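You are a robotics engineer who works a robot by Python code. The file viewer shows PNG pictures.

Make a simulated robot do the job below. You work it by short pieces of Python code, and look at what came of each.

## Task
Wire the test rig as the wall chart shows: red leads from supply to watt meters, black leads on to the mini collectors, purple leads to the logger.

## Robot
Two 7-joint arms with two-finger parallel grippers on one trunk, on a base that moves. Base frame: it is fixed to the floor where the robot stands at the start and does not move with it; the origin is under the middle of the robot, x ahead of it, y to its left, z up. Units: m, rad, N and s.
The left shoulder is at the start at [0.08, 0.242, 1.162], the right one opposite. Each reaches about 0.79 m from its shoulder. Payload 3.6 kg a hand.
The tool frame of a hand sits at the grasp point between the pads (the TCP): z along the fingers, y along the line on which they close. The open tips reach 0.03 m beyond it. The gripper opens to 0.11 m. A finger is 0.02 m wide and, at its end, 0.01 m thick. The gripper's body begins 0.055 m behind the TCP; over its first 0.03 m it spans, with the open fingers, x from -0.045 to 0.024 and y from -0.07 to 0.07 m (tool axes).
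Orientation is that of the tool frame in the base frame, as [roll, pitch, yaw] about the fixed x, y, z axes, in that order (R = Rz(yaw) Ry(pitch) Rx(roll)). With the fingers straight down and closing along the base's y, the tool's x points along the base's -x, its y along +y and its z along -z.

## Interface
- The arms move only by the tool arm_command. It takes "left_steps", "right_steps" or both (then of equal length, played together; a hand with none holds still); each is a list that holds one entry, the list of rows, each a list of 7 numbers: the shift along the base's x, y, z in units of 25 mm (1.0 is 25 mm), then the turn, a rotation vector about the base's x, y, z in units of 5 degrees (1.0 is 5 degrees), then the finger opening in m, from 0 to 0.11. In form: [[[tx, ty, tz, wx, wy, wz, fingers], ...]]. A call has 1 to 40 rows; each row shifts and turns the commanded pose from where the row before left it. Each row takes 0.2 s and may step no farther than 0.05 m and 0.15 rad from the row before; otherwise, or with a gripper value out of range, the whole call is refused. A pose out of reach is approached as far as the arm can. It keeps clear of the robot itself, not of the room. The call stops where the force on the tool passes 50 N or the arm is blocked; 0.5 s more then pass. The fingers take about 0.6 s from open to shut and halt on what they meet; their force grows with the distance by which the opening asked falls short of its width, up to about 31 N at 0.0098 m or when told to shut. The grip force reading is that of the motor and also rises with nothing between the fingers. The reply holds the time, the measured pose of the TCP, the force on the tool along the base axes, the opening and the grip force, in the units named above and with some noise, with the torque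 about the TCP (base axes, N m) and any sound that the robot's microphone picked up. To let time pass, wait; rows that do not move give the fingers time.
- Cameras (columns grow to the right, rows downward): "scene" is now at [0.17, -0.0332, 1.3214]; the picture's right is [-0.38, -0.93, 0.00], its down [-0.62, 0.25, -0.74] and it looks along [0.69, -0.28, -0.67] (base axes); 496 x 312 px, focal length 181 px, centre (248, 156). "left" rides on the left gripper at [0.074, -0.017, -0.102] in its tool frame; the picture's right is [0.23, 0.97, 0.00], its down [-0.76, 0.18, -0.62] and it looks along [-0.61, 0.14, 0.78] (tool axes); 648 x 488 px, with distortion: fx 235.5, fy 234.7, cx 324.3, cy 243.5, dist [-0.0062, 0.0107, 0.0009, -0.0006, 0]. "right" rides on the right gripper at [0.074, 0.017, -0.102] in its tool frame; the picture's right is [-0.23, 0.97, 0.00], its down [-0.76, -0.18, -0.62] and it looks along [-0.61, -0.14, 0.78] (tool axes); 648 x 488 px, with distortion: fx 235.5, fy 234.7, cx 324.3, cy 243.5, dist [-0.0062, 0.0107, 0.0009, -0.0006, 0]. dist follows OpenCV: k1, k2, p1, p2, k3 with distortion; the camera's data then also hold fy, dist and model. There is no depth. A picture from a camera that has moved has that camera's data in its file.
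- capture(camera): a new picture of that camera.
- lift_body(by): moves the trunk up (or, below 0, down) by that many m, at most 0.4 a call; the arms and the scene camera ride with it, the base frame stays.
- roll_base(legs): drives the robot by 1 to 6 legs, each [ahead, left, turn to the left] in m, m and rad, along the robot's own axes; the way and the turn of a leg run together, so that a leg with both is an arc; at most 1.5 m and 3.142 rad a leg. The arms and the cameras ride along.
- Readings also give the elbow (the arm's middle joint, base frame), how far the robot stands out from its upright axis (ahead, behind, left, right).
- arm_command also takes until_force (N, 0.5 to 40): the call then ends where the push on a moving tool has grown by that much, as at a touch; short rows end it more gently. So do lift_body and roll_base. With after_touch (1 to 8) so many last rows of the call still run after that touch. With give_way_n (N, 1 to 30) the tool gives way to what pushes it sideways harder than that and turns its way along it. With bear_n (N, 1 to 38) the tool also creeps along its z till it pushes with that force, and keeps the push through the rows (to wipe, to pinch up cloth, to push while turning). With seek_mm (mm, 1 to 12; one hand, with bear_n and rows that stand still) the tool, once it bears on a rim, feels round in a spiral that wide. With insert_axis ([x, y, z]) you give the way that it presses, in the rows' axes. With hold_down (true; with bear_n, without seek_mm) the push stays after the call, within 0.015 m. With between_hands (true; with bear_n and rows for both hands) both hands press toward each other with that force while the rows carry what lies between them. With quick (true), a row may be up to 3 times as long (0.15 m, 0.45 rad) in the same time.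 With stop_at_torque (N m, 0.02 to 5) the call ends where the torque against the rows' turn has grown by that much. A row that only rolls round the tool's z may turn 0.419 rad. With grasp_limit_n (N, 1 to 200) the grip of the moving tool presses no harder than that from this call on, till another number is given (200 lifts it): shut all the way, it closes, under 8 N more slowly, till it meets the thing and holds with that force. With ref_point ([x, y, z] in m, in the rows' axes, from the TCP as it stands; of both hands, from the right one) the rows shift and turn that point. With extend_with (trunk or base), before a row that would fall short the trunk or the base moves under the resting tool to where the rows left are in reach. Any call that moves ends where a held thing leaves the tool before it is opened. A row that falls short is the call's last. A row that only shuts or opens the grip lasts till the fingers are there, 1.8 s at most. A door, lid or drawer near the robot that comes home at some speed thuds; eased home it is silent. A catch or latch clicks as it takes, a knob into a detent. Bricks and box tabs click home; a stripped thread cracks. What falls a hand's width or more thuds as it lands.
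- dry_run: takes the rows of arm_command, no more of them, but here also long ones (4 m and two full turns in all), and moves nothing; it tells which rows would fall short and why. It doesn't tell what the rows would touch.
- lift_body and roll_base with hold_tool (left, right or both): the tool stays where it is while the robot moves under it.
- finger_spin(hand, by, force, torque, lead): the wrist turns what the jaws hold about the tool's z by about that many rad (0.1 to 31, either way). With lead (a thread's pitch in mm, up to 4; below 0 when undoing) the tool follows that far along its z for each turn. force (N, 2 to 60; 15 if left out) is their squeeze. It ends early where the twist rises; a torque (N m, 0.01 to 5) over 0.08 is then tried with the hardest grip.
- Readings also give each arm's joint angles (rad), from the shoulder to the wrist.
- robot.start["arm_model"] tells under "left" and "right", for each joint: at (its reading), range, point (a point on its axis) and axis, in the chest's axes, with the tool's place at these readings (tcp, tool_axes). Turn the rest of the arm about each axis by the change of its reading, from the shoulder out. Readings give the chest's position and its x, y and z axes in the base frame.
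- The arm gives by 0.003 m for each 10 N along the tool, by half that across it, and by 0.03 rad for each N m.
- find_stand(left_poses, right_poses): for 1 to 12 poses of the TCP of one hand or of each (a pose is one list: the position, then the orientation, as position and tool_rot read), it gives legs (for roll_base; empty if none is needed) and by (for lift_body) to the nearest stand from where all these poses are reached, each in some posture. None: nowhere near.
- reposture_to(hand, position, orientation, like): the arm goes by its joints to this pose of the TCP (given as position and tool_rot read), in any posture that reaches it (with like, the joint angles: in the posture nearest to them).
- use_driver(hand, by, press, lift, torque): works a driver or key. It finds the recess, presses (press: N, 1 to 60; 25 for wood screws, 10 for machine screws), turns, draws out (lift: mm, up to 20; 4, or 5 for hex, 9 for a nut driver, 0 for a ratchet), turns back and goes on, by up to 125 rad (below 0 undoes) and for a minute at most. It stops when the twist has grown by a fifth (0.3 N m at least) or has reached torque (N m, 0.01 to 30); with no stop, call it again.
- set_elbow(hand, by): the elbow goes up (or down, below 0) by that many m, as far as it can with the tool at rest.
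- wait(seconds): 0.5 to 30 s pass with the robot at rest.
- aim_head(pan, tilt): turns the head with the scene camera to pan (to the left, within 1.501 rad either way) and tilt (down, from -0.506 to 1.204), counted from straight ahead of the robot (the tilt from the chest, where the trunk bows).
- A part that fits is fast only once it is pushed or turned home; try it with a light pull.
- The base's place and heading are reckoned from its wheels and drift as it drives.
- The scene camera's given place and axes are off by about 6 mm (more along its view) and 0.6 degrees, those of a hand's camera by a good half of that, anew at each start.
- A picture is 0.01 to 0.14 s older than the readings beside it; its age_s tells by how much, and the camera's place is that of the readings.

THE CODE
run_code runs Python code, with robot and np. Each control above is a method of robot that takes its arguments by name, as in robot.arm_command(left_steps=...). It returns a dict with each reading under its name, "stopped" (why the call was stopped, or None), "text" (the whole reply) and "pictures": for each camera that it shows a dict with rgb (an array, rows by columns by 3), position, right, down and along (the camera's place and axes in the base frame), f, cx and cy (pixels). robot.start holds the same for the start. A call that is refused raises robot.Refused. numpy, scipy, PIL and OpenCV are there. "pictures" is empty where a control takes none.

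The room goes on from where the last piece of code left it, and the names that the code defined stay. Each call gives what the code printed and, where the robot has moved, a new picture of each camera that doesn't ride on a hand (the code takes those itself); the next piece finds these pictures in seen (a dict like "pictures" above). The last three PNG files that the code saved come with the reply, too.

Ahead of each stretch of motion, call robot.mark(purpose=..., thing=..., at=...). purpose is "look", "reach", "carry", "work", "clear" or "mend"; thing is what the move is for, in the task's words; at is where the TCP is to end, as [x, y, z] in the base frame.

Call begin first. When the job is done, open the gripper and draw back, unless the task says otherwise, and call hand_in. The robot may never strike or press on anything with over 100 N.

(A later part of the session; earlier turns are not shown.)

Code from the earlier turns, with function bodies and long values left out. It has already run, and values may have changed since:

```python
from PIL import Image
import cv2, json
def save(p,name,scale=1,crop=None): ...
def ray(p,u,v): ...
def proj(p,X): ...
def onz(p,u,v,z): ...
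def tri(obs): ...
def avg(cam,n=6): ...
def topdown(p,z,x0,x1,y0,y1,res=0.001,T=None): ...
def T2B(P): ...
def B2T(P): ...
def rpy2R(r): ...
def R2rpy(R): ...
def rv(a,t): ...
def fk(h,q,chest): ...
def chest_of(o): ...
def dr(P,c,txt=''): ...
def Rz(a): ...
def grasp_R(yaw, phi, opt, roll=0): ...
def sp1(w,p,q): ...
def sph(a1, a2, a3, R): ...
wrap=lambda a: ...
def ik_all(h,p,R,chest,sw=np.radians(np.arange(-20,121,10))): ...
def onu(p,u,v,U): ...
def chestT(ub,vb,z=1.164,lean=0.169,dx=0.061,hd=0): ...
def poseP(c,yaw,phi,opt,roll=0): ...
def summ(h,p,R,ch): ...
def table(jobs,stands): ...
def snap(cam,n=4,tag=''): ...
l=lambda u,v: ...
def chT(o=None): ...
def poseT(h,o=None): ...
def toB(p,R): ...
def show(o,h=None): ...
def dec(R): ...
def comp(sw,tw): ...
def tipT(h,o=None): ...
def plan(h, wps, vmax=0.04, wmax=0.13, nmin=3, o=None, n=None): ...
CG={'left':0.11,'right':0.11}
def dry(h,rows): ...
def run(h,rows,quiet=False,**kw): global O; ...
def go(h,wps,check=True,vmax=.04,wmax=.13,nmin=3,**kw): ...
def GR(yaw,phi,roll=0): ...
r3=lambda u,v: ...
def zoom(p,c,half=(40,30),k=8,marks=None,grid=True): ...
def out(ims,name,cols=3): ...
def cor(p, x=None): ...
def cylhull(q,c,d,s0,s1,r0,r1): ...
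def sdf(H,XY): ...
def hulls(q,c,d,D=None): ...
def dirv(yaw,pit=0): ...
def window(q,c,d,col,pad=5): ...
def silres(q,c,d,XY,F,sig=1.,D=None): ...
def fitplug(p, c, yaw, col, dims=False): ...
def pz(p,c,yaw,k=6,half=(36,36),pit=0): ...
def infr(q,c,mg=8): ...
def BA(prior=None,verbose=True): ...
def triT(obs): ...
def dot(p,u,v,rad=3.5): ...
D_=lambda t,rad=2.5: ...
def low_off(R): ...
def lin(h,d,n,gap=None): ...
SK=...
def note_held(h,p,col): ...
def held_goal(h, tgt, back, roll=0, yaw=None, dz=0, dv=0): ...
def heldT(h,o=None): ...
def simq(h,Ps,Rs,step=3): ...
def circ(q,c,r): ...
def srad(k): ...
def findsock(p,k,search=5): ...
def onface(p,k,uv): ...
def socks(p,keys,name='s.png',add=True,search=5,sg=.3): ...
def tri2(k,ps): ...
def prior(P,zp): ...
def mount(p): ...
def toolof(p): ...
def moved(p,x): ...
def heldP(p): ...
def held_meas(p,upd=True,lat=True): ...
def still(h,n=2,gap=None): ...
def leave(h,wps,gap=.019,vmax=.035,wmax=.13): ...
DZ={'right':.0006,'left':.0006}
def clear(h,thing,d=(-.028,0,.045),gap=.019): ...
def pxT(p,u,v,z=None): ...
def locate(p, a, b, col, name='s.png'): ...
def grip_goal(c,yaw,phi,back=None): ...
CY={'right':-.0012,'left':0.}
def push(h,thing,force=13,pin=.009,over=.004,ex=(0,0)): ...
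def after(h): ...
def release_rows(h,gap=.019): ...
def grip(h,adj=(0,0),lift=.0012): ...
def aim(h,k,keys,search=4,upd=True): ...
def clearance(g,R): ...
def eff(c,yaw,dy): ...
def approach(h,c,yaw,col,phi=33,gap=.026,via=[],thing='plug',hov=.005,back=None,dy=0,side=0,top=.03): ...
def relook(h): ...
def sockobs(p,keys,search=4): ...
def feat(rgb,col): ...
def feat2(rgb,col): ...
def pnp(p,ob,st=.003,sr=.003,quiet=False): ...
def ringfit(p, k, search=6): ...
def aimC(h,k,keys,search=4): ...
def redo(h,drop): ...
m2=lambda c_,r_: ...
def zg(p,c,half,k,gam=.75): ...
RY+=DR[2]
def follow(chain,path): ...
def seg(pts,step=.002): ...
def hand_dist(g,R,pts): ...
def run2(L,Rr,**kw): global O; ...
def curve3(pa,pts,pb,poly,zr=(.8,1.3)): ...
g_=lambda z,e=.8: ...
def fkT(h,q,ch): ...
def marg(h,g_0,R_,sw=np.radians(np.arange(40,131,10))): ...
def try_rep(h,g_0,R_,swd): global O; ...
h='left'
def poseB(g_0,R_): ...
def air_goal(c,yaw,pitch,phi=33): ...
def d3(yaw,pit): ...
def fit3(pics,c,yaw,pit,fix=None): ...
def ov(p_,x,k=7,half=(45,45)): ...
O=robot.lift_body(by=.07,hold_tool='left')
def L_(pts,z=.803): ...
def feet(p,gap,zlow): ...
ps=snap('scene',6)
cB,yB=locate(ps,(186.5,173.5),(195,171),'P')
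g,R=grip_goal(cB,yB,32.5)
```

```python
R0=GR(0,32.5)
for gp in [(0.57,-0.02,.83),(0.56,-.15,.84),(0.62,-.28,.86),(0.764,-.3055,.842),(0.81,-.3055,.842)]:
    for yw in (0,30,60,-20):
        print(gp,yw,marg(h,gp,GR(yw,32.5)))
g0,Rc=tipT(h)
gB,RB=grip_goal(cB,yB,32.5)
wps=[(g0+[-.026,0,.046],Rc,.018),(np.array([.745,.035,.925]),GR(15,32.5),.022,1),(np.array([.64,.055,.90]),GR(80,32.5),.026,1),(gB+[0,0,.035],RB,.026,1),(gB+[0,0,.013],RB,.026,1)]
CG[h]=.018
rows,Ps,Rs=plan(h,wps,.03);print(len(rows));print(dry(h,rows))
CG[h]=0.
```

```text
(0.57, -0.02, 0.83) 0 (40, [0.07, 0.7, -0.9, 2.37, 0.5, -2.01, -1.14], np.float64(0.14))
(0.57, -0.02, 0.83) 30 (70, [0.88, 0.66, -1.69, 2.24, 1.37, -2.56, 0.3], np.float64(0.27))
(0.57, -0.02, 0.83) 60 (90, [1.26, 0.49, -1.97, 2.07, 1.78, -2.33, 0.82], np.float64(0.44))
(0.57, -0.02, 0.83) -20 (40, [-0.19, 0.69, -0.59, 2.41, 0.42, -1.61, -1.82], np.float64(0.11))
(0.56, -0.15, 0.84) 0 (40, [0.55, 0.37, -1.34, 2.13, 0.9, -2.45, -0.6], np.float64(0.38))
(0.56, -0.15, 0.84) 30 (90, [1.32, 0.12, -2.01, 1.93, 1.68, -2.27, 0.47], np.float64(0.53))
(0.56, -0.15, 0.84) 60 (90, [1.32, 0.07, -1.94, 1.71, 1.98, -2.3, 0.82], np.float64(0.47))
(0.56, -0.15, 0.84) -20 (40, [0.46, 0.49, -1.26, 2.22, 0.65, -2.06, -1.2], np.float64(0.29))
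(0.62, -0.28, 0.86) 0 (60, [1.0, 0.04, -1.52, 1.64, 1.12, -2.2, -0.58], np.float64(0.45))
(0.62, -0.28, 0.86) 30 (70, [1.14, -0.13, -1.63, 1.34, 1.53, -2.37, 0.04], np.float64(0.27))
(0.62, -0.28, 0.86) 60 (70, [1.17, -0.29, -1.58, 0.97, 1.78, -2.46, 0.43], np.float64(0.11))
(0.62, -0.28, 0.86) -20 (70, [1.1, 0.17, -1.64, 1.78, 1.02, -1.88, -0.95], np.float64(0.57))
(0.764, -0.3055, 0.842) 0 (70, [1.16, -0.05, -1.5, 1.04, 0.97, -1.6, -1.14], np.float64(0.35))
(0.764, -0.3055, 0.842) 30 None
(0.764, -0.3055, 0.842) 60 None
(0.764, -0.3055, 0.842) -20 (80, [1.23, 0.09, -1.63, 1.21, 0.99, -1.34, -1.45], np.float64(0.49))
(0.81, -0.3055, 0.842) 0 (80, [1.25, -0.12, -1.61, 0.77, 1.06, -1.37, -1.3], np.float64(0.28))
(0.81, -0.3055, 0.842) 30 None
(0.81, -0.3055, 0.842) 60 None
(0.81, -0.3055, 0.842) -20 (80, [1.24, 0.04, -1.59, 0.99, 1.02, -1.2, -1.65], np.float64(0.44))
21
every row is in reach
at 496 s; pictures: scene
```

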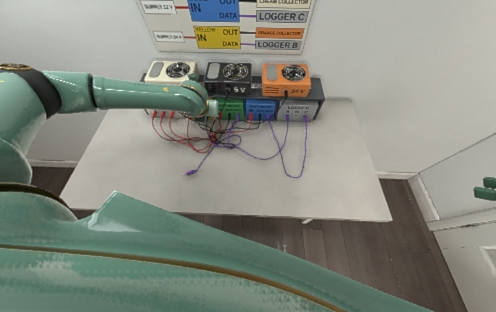

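```python
clear(h,'purple lead at yellow watt meter DATA',d=(-.034,0,.058),gap=.018)
p=snap(h,3);save(p,'l.png',1.6)
```

```text
t=499.0 stopped=None
 left T[0.769  0.03   0.9246] F[0.2 0.1 0.5] M[ 0.02 -0.02  0.04] gap 0.018 grip 0.1 q[ 1.27  1.05 -1.6   2.01  1.06 -1.48 -1.24]
 | left joints allow a turn about the tool's z of: [1.92, -5.411]
at 499 s; pictures: scene, l.png
```

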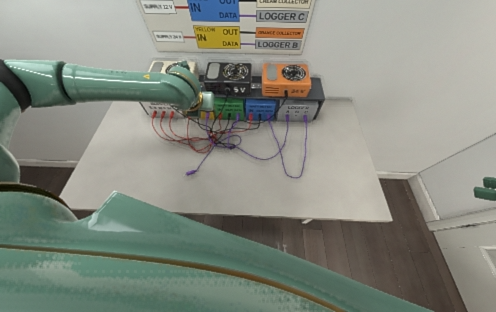

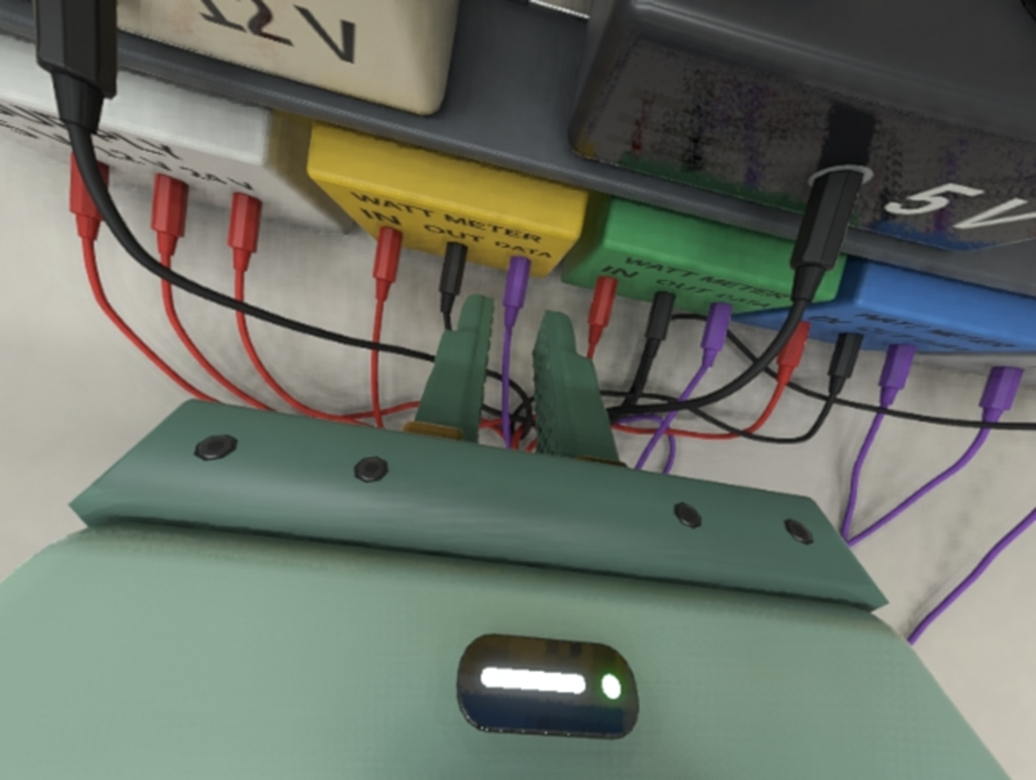

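```python
via=[(np.array([.735,.033,.928]),GR(6,32.5),.02,1),(np.array([.64,.052,.905]),GR(72,32.5),.026,1)]
g,R=grip_goal(cB,yB,32.5)
rows,Ps,Rs=plan(h,via+[(g+[0,0,.03],R,.026),(g+[0,0,.013],R,.026)],.03);print(len(rows),dry(h,rows))
p=approach(h,cB,yB,'P',phi=32.5,gap=.026,via=via,thing='free plug of the purple lead from yellow DATA',hov=.013)
```

```text
20 every row is in reach
t=503.4 stopped=None
 left T[0.5894 0.0514 0.844 ] F[-0.3  0.   0.3] M[-0.03  0.   -0.03] gap 0.0259 grip 0.2 q[ 1.29  0.77 -1.88  1.88  2.   -2.03  1.07]
 | left joints allow a turn about the tool's z of: [4.363, -2.094]
plug [0.5797 0.0748 0.8055] yaw 115.3 err 0.141 to go mm: along -3.2 left -2.8 down 12.0 dyaw -0.1
at 503 s; pictures: scene, r.png
```

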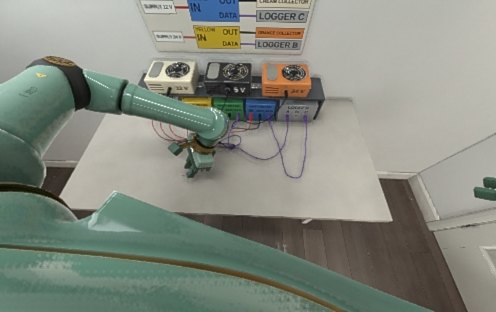

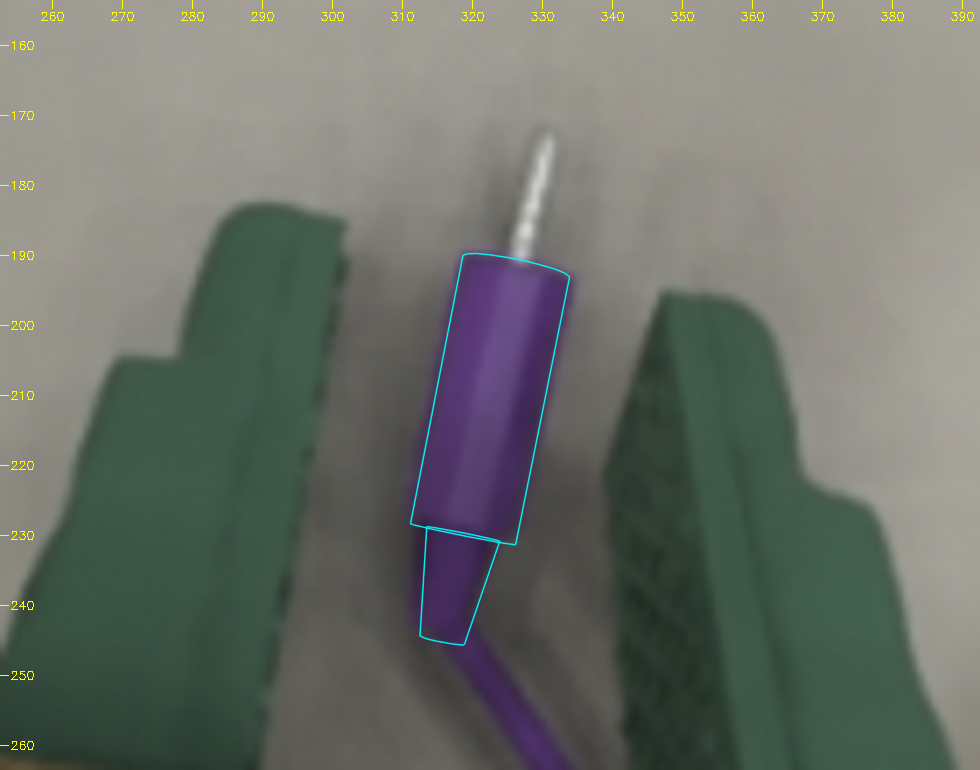

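```python
p=grip(h,adj=(.0004,0))
```

```text
t=506.8 stopped=None
 left T[0.5926 0.0506 0.8318] F[-0.1  0.3  0.2] M[ 0.03 -0.01  0.01] gap 0.0102 grip 30.8 q[ 1.26  0.76 -1.88  1.84  1.97 -2.01  1.04]
 | left joints allow a turn about the tool's z of: [4.363, -2.094] | a touch in row 11; it went on from row 13
tips over table (camera) 0.0013
in hand: along,lateral change mm [0.83 0.71] c [0.0099 0.0008 0.037 ] px [325.1 182.2]
at 507 s; pictures: scene, l.png
```

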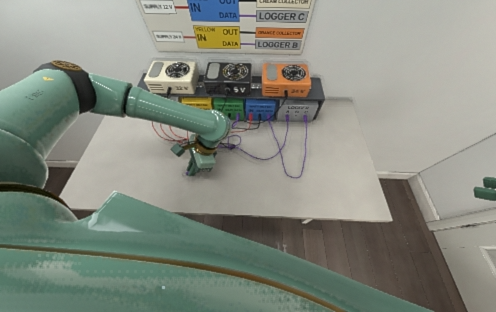

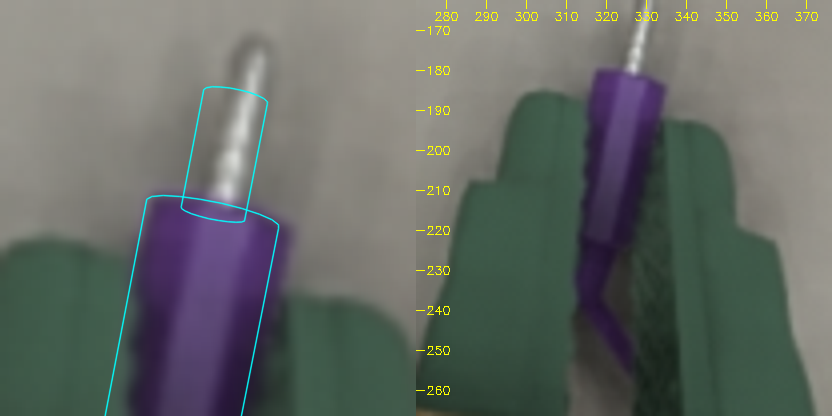

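```python
k='LB'
g1,R1_=held_goal(h,SK[k],.044,roll=0,dz=DZ[h]+.0015);print(g1)
wps=[(np.array([.578,.04,.832]),GR(108,32.5),0.,-1),(np.array([.562,-.07,.848]),GR(66,32.5),0.,-1),(np.array([.575,-.18,.858]),GR(22,32.5),0.,-1),(np.array([.645,-.262,.866]),R1_,0.,-1)]
rows,Ps,Rs=plan(h,wps,.03);t_=dry(h,rows);print(len(rows),t_)
if 'every row' in t_:
    robot.mark(purpose='carry',thing='purple lead to logger B',at=T2B(Ps[-1]).tolist())
    run(h,rows)
    ps=snap('scene',5);save(ps,'s.png',5,(150,85,350,205))
    p=snap(h,3);save(p,'l.png',1.5)
```

```text
[ 0.7643 -0.3047  0.8451]
19 every row is in reach
t=511.0 stopped=None
 left T[ 0.6319 -0.2616  0.8878] F[ 0.8 -0.2 -0.1] M[-0.01  0.02  0.01] gap 0.0101 grip 30.5 q[ 1.21  0.11 -1.7   1.67  1.24 -2.03 -0.53]
 | left joints allow a turn about the tool's z of: [2.618, -4.014]
at 511 s; pictures: scene, s.png, l.png
```

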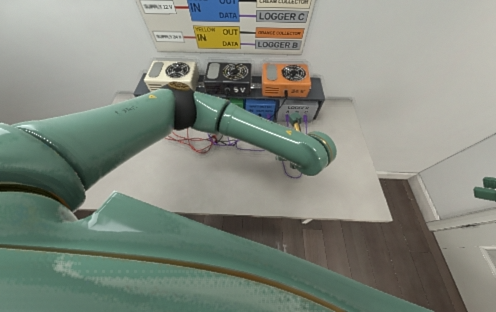

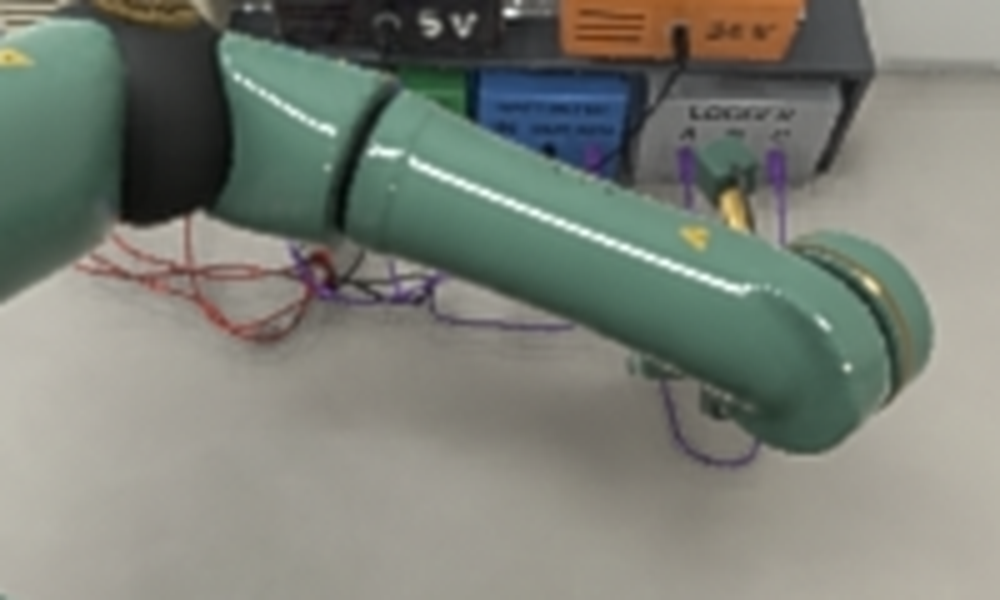

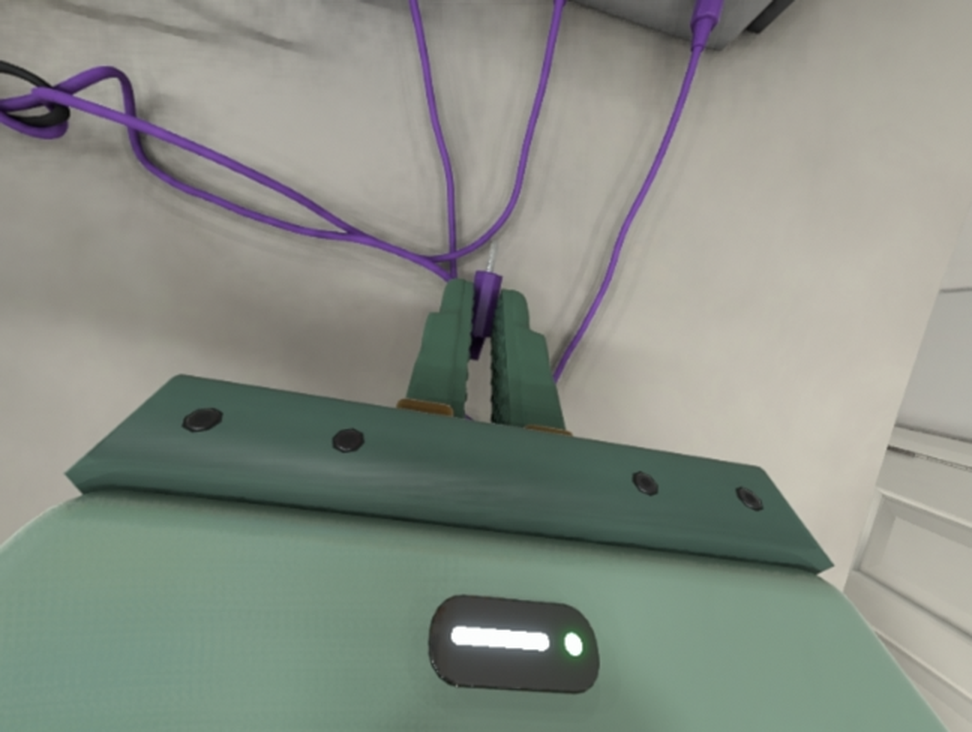

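```python
p=snap(h,5)
out([g_(zoom(p,(80,80),(80,55),6))] if False else [zoom(p,(80,80),(80,55),6)],'l.png')
out([zoom(p,(270,180),(80,55),6)],'r.png')
for q in [(30,72),(80,50),(90,100),(230,157),(300,183),(300,172)]:
    print(q,pxT(p,*q))
```

```text
(30, 72) [ 0.6984 -0.0567  0.8055]
(80, 50) [ 0.7214 -0.0835  0.8055]
(90, 100) [ 0.6905 -0.0914  0.8055]
(230, 157) [ 0.6733 -0.1906  0.8055]
(300, 183) [ 0.6652 -0.2482  0.8055]
(300, 172) [ 0.6739 -0.2465  0.8055]
at 511 s; pictures: l.png, r.png
```

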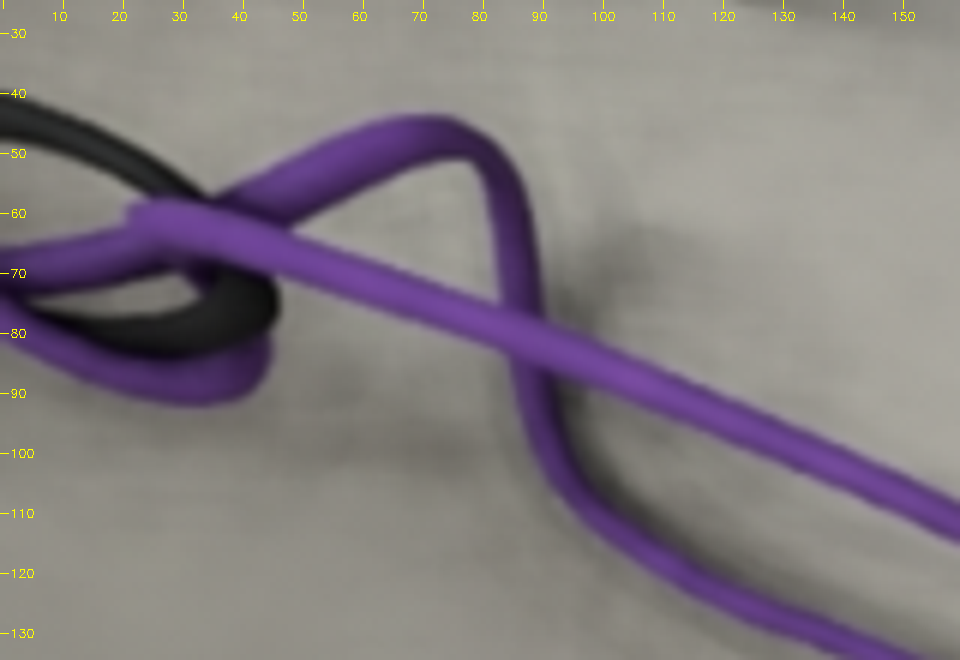

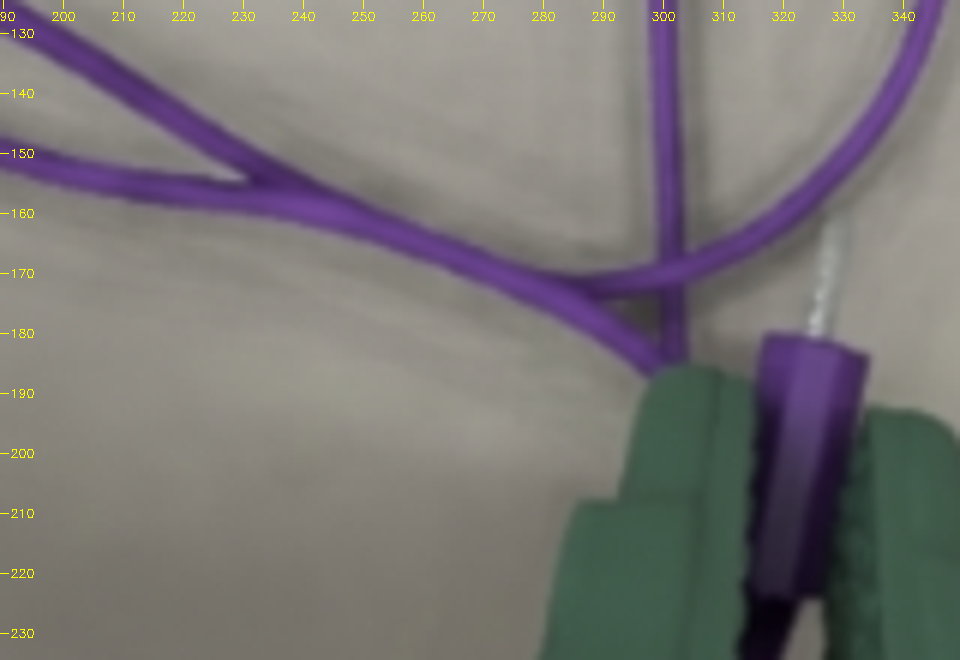

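```python
wps=[(np.array([.705,-.295,.866]),R1_,0.),(g1,R1_,0.)]
rows,Ps,Rs=plan(h,wps,.012);t_=dry(h,rows);print(len(rows),t_)
if 'every row' in t_:
    robot.mark(purpose='carry',thing='purple lead to logger B',at=T2B(Ps[-1]).tolist())
    run(h,rows,until_force=3)
    print(tipT(h)[0])
    p=aim(h,k,'LB *LA *LC *BD *BO *BI')
    save(p,'l.png',1.5)
```

```text
14 every row is in reach
t=517.0 stopped=None
 left T[ 0.7523 -0.3052  0.8643] F[-1.3  0.6  1.1] M[-0.01  0.    0.04] gap 0.0101 grip 31.1 q[ 1.24 -0.04 -1.65  1.06  1.07 -1.55 -1.07]
 | left joints allow a turn about the tool's z of: [1.92, -4.538]
[ 0.7652 -0.3052  0.8441]
in hand: along,lateral change mm [-0.15  0.32] c [0.0097 0.0008 0.0369] px [325.  182.4]
pnp shift mm [ 1.4  1.7 -1.8] rot [ 0.0002 -0.0003  0.0003] res {'LB': [-0.0, -0.1], 'LAm': [0.5, 0.8], 'LCm': [-0.1, 0.7]}
['LB', 'LAm', 'LCm'] plug - socket mm [-41.8   0.8  -1.5] dir [ 1.     -0.0048  0.0058] (raw [-43.3  -0.9   0.3] )
at 517 s; pictures: scene, r.png, l.png
```

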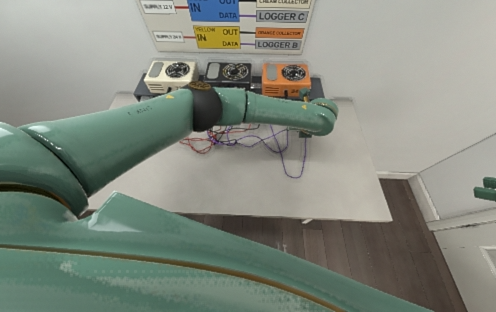

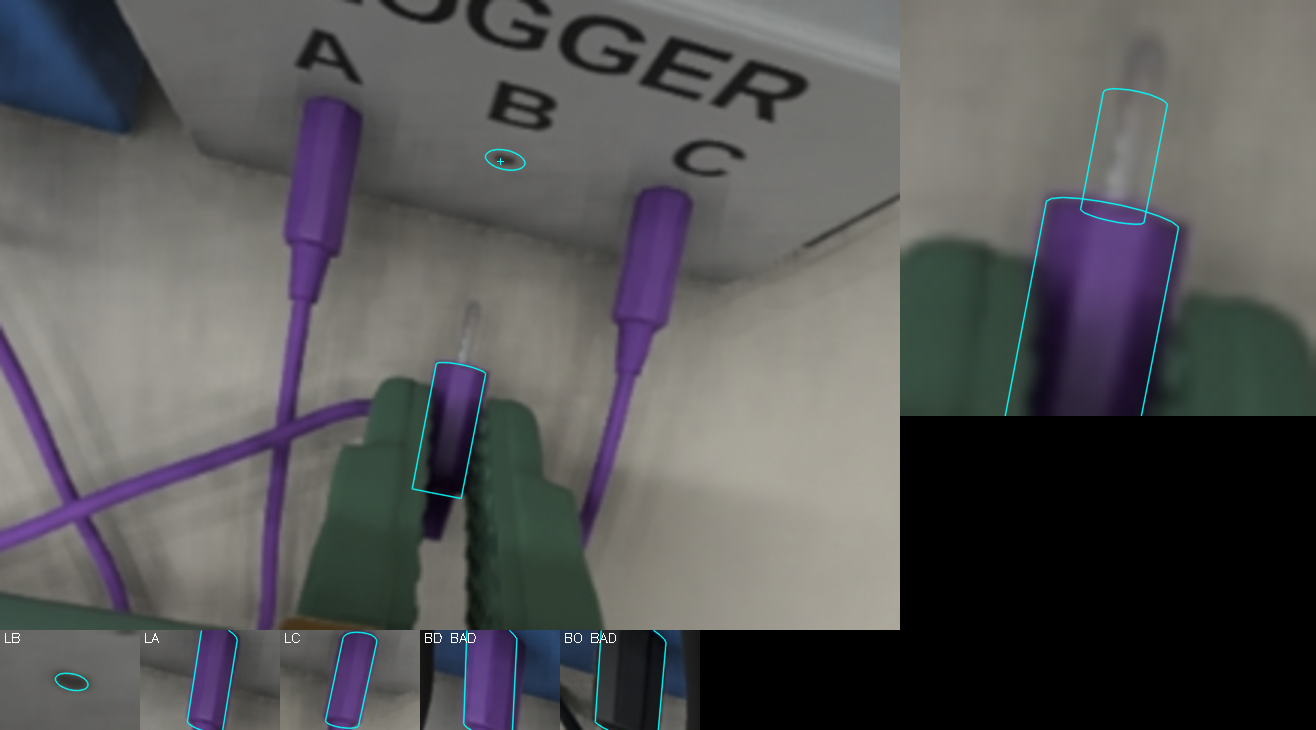

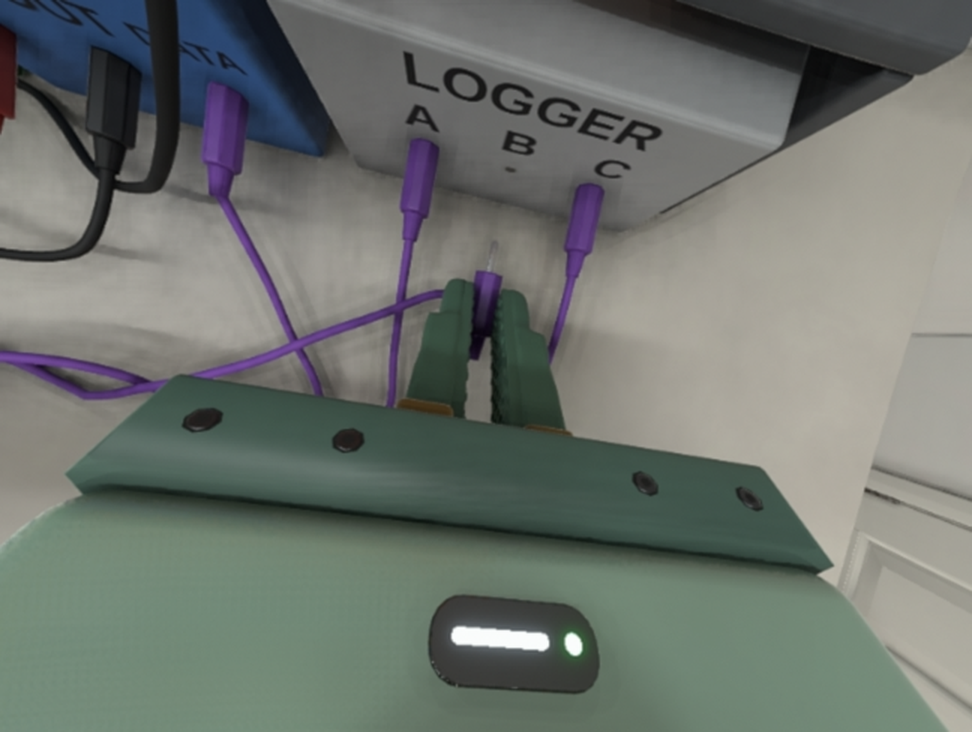

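```python
ps=snap('scene',6);save(ps,'s.png',7,(170,110,330,190))
print(O['left_wrist_force'])
out([zoom(p,(80,240),(80,45),6)],'l.png')
```

```text
[-1.1, 0.9, 1.1]
at 517 s; pictures: s.png, l.png
```

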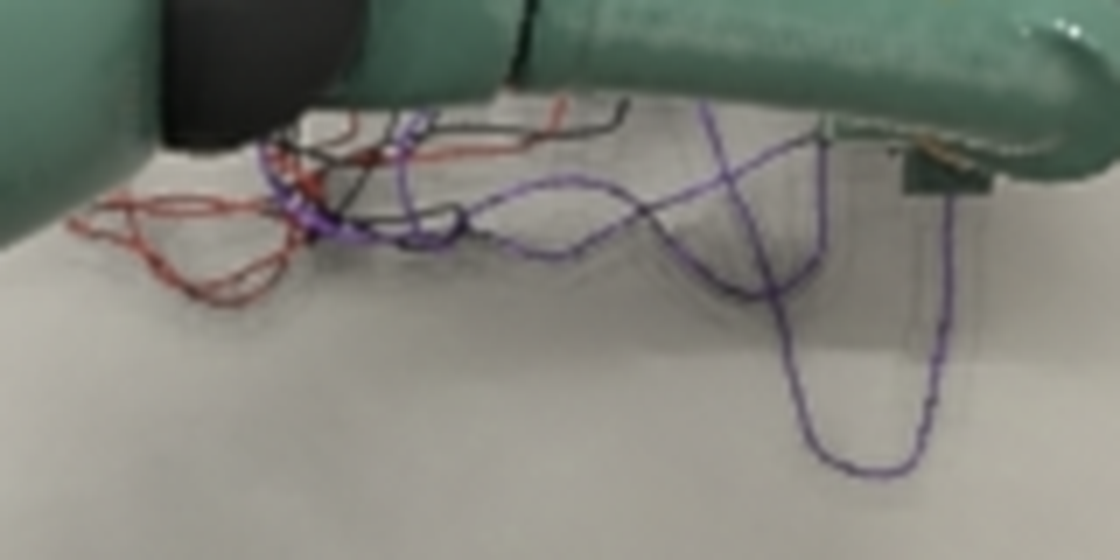

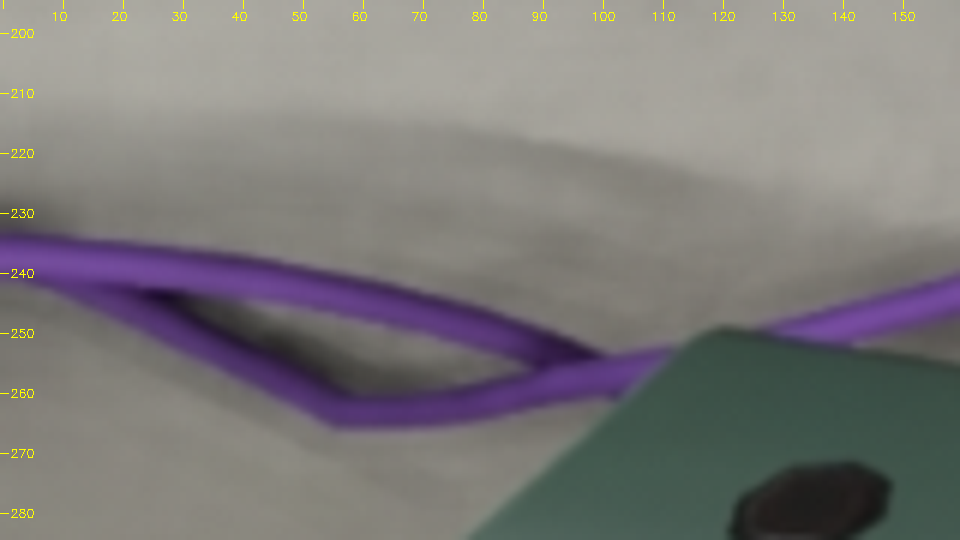

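```python
r_=push(h,'purple lead to logger B',force=14,pin=.014,over=.006,ex=(0,0))
print([l for l in O['text'].split('\n') if 'heard' in l])
```

```text
t=521.4 stopped=None
 left T[ 0.7939 -0.3064  0.866 ] F[-13.2   3.5  -1.3] M[0.15 0.31 0.17] gap 0.0101 grip 30.7 q[ 1.26 -0.11 -1.61  0.8   1.08 -1.39 -1.28]
 | left joints allow a turn about the tool's z of: [1.745, -4.712] | heard: snap
in hand: along,lateral change mm [0.15 0.3 ] c [0.0099 0.0011 0.037 ] px [325.5 182.3]
plug - socket now mm [0.8 0.9 0.4] dir [ 1.     -0.0025 -0.0094]
['heard: snap']
at 521 s; pictures: scene, l.png
```

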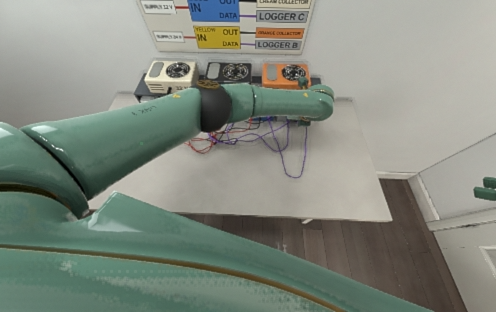

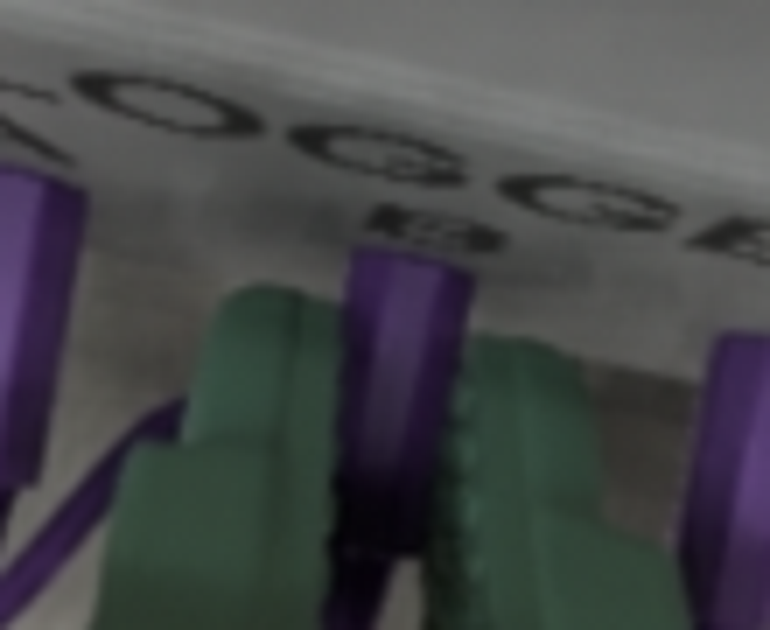

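```python
clear(h,'purple lead at logger B',d=(-.036,0,.06),gap=.017)
p=snap(h,4);save(p,'l.png',1.6)
```

```text
t=524.0 stopped=None
 left T[ 0.762  -0.3063  0.9252] F[-0.  -0.2  0.3] M[-0.02  0.01 -0.04] gap 0.0168 grip 0.0 q[ 1.32 -0.   -1.56  1.16  1.18 -1.7  -1.06]
 | left joints allow a turn about the tool's z of: [1.92, -4.538]
at 524 s; pictures: scene, l.png
```

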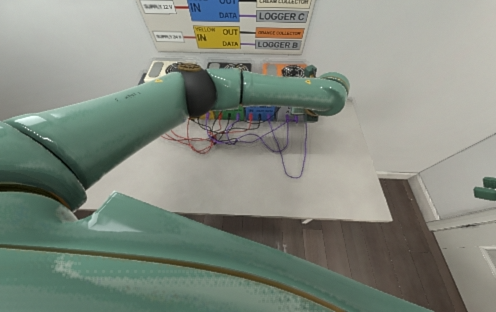

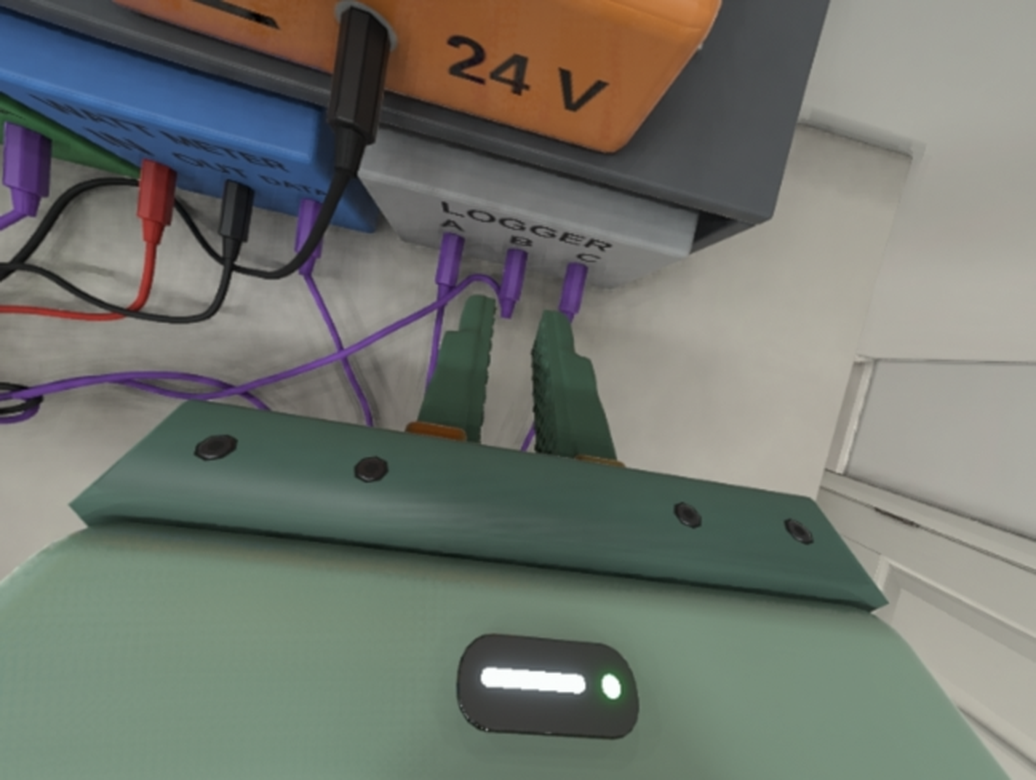

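```python
ch=chT()
g0,R0=tipT(h)
Rf=GR(-5,48)
gf=np.array([.675,-.03,.985]);print(marg(h,gf,Rf))
wps=[(np.array([.725,-.275,.955]),GR(-2,37),.04),(gf,Rf,.07)]
rows,Ps,Rs=plan(h,wps,.035);t_=dry(h,rows);print(len(rows),t_)
if 'every row' in t_:
    robot.mark(purpose='clear',thing='wired test rig',at=T2B(Ps[-1]).tolist())
    run(h,rows)
    p=snap(h,6);save(p,'l.png',2.2)
```

```text
None
12 left hand would fall short: row 11, 12 (row 11: joint 4 at its end (1 is at the shoulder); short by 0.004 m and 0.0 rad; the last pose is in reach with the trunk moved by 0.05 m; with extend_with the robot looks for a place from which the rows are in reach)
at 524 s; pictures: scene
```

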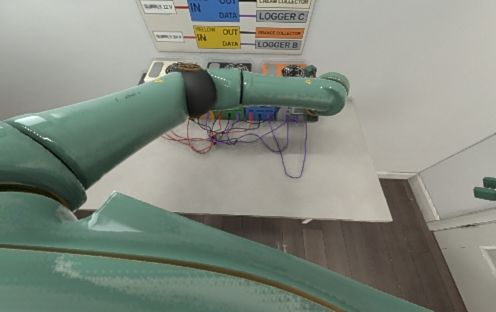

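```python
for gf in [(.68,-.03,.97),(.69,-.05,.97),(.70,-.03,.97),(.68,-.08,.98)]:
    for ph in (32,40,48):
        for yw in (0,10):
            print(gf,ph,yw,marg(h,gf,GR(yw,ph)))
```

```text
(0.68, -0.03, 0.97) 32 0 (40, [0.47, 0.56, -0.56, 2.39, 1.4, -2.68, -0.97], np.float64(0.12))
(0.68, -0.03, 0.97) 32 10 (60, [0.8, 0.75, -0.96, 2.35, 1.58, -2.65, -0.49], np.float64(0.16))
(0.68, -0.03, 0.97) 40 0 (40, [0.39, 0.57, -0.61, 2.44, 1.03, -2.48, -1.15], np.float64(0.07))
(0.68, -0.03, 0.97) 40 10 (60, [0.77, 0.74, -1.03, 2.39, 1.39, -2.68, -0.46], np.float64(0.12))
(0.68, -0.03, 0.97) 48 0 (40, [0.31, 0.59, -0.66, 2.47, 0.69, -2.28, -1.27], np.float64(0.04))
(0.68, -0.03, 0.97) 48 10 (40, [0.42, 0.54, -0.78, 2.41, 0.86, -2.61, -0.89], np.float64(0.1))
(0.69, -0.05, 0.97) 32 0 (50, [0.66, 0.64, -0.77, 2.33, 1.41, -2.56, -0.89], np.float64(0.19))
(0.69, -0.05, 0.97) 32 10 (70, [1.05, 0.76, -1.21, 2.28, 1.55, -2.45, -0.48], np.float64(0.23))
(0.69, -0.05, 0.97) 40 0 (40, [0.47, 0.54, -0.67, 2.38, 1.05, -2.49, -1.11], np.float64(0.14))
(0.69, -0.05, 0.97) 40 10 (70, [1.02, 0.74, -1.28, 2.32, 1.42, -2.54, -0.39], np.float64(0.19))
(0.69, -0.05, 0.97) 48 0 (40, [0.4, 0.56, -0.73, 2.4, 0.72, -2.31, -1.23], np.float64(0.11))
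(0.69, -0.05, 0.97) 48 10 (40, [0.49, 0.5, -0.82, 2.34, 0.89, -2.63, -0.85], np.float64(0.17))
(0.7, -0.03, 0.97) 32 0 (40, [0.49, 0.56, -0.54, 2.33, 1.34, -2.59, -1.08], np.float64(0.19))
(0.7, -0.03, 0.97) 32 10 (60, [0.81, 0.74, -0.93, 2.29, 1.51, -2.55, -0.62], np.float64(0.22))
(0.7, -0.03, 0.97) 40 0 (40, [0.41, 0.57, -0.57, 2.38, 1.01, -2.4, -1.23], np.float64(0.13))
(0.7, -0.03, 0.97) 40 10 (40, [0.49, 0.53, -0.66, 2.33, 1.16, -2.68, -0.86], np.float64(0.18))
(0.7, -0.03, 0.97) 48 0 (40, [0.34, 0.58, -0.62, 2.41, 0.69, -2.22, -1.35], np.float64(0.1))
(0.7, -0.03, 0.97) 48 10 (40, [0.44, 0.54, -0.73, 2.36, 0.81, -2.51, -1.0], np.float64(0.16))
(0.68, -0.08, 0.98) 32 0 (60, [0.91, 0.66, -1.04, 2.31, 1.54, -2.56, -0.64], np.float64(0.21))
(0.68, -0.08, 0.98) 32 10 (70, [1.13, 0.66, -1.28, 2.26, 1.69, -2.58, -0.3], np.float64(0.26))
(0.68, -0.08, 0.98) 40 0 (40, [0.57, 0.47, -0.79, 2.36, 1.21, -2.71, -0.87], np.float64(0.16))
(0.68, -0.08, 0.98) 40 10 (80, [1.3, 0.65, -1.54, 2.29, 1.58, -2.52, -0.18], np.float64(0.22))
(0.68, -0.08, 0.98) 48 0 (40, [0.51, 0.49, -0.86, 2.38, 0.85, -2.51, -1.03], np.float64(0.13))
(0.68, -0.08, 0.98) 48 10 (90, [1.45, 0.59, -1.8, 2.31, 1.53, -2.54, 0.02], np.float64(0.2))
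at 524 s; pictures: none, as the robot has not moved
```

```python
Rf=GR(6,42);gf=np.array([.685,-.06,.98])
wps=[(np.array([.728,-.275,.955]),GR(1,35),.04),(gf,Rf,.07)]
rows,Ps,Rs=plan(h,wps,.035);t_=dry(h,rows);print(len(rows),t_)
if 'every row' in t_:
    robot.mark(purpose='clear',thing='wired test rig',at=T2B(Ps[-1]).tolist())
    run(h,rows)
    p=snap(h,6);save(p,'l.png',2.2)
```

```text
11 every row is in reach
t=526.7 stopped=None
 left T[ 0.67   -0.0618  0.9983] F[0.7 0.2 0.6] M[-0.01 -0.01 -0.01] gap 0.0697 grip 0.1 q[ 1.43  0.74 -1.71  2.36  1.39 -2.29 -0.32]
 | left joints allow a turn about the tool's z of: [2.793, -4.887]
at 527 s; pictures: scene, l.png
```

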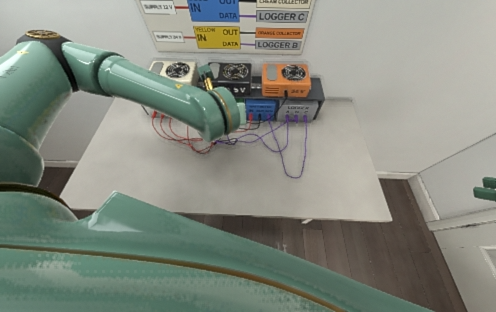

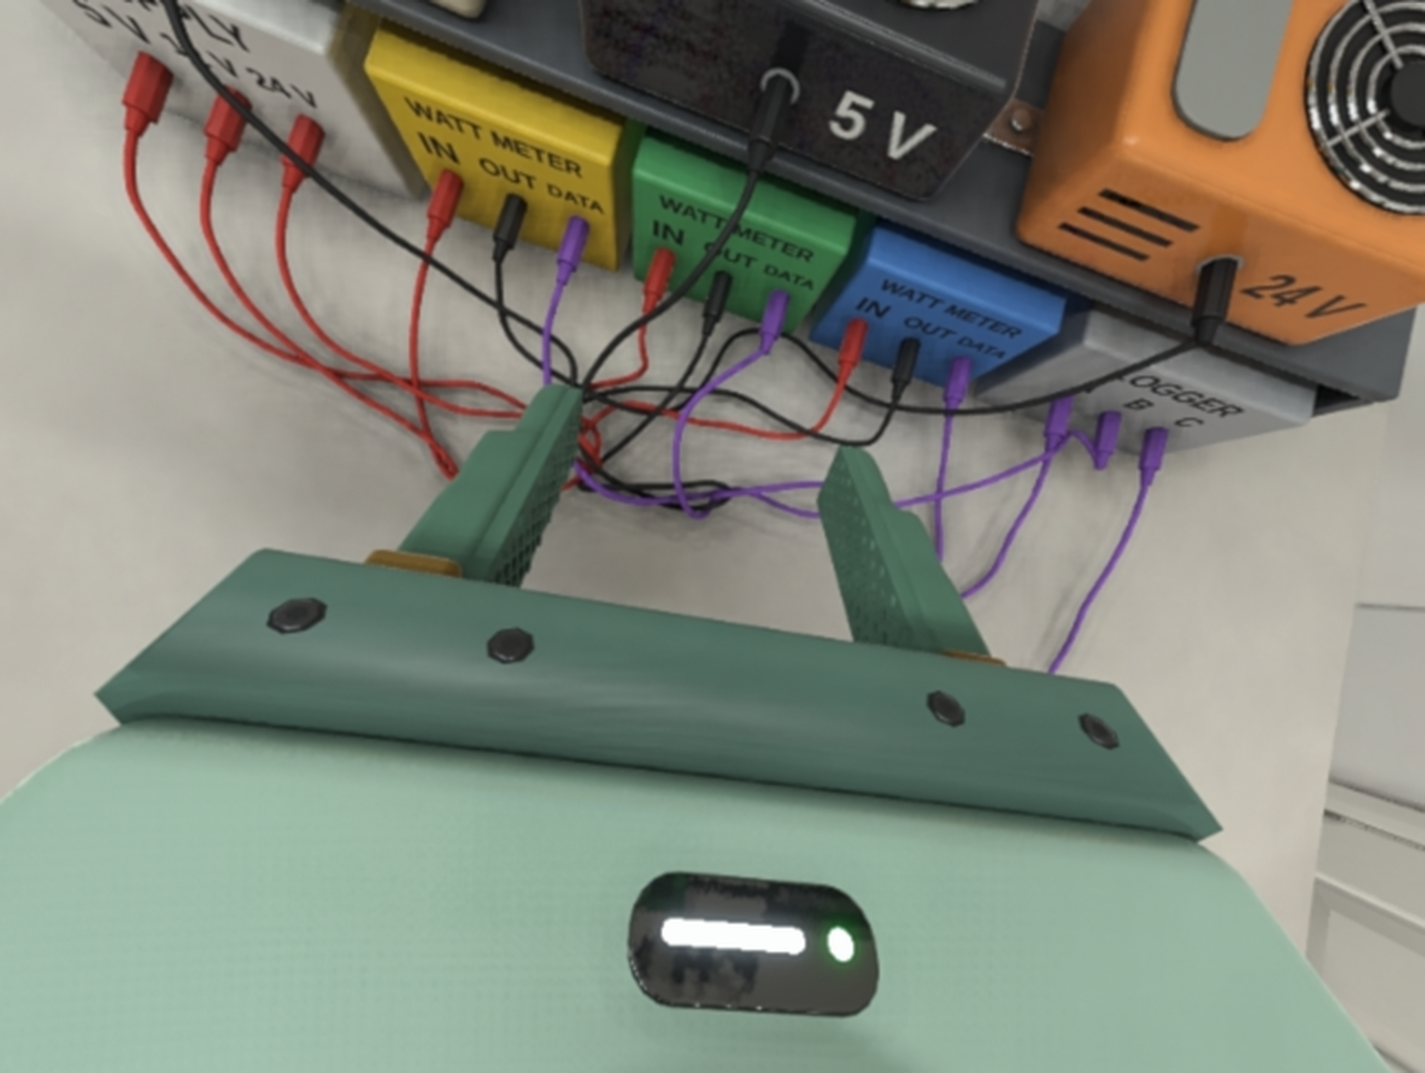

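```python
q=cor(p);ims=[]
for kk in ['S5','S12','S24','YI','YO','YD','GI','GO','GD','BI','BO','BD','LA','LB','LC','Ck','Co']:
    c=np.ravel(proj(q,SK[kk]-np.array([.01,0,0])))
    im=zoom(p,c,(22,26),5,[proj(q,SK[kk])],False).copy();im=(255*(im/255.)**.7).astype(np.uint8);cv2.putText(im,kk,(3,14),0,.5,(255,255,0));ims.append(im)
ims.append(np.zeros_like(ims[0]))
Image.fromarray(np.vstack([np.hstack(ims[i*6:i*6+6]) for i in range(3)])).save('r.png')
ps=snap('scene',6);save(ps,'s.png',6,(130,0,340,130))
pr=snap('right',3);save(pr,'l.png',1.5)
```

```text
at 527 s; pictures: r.png, s.png, l.png
```

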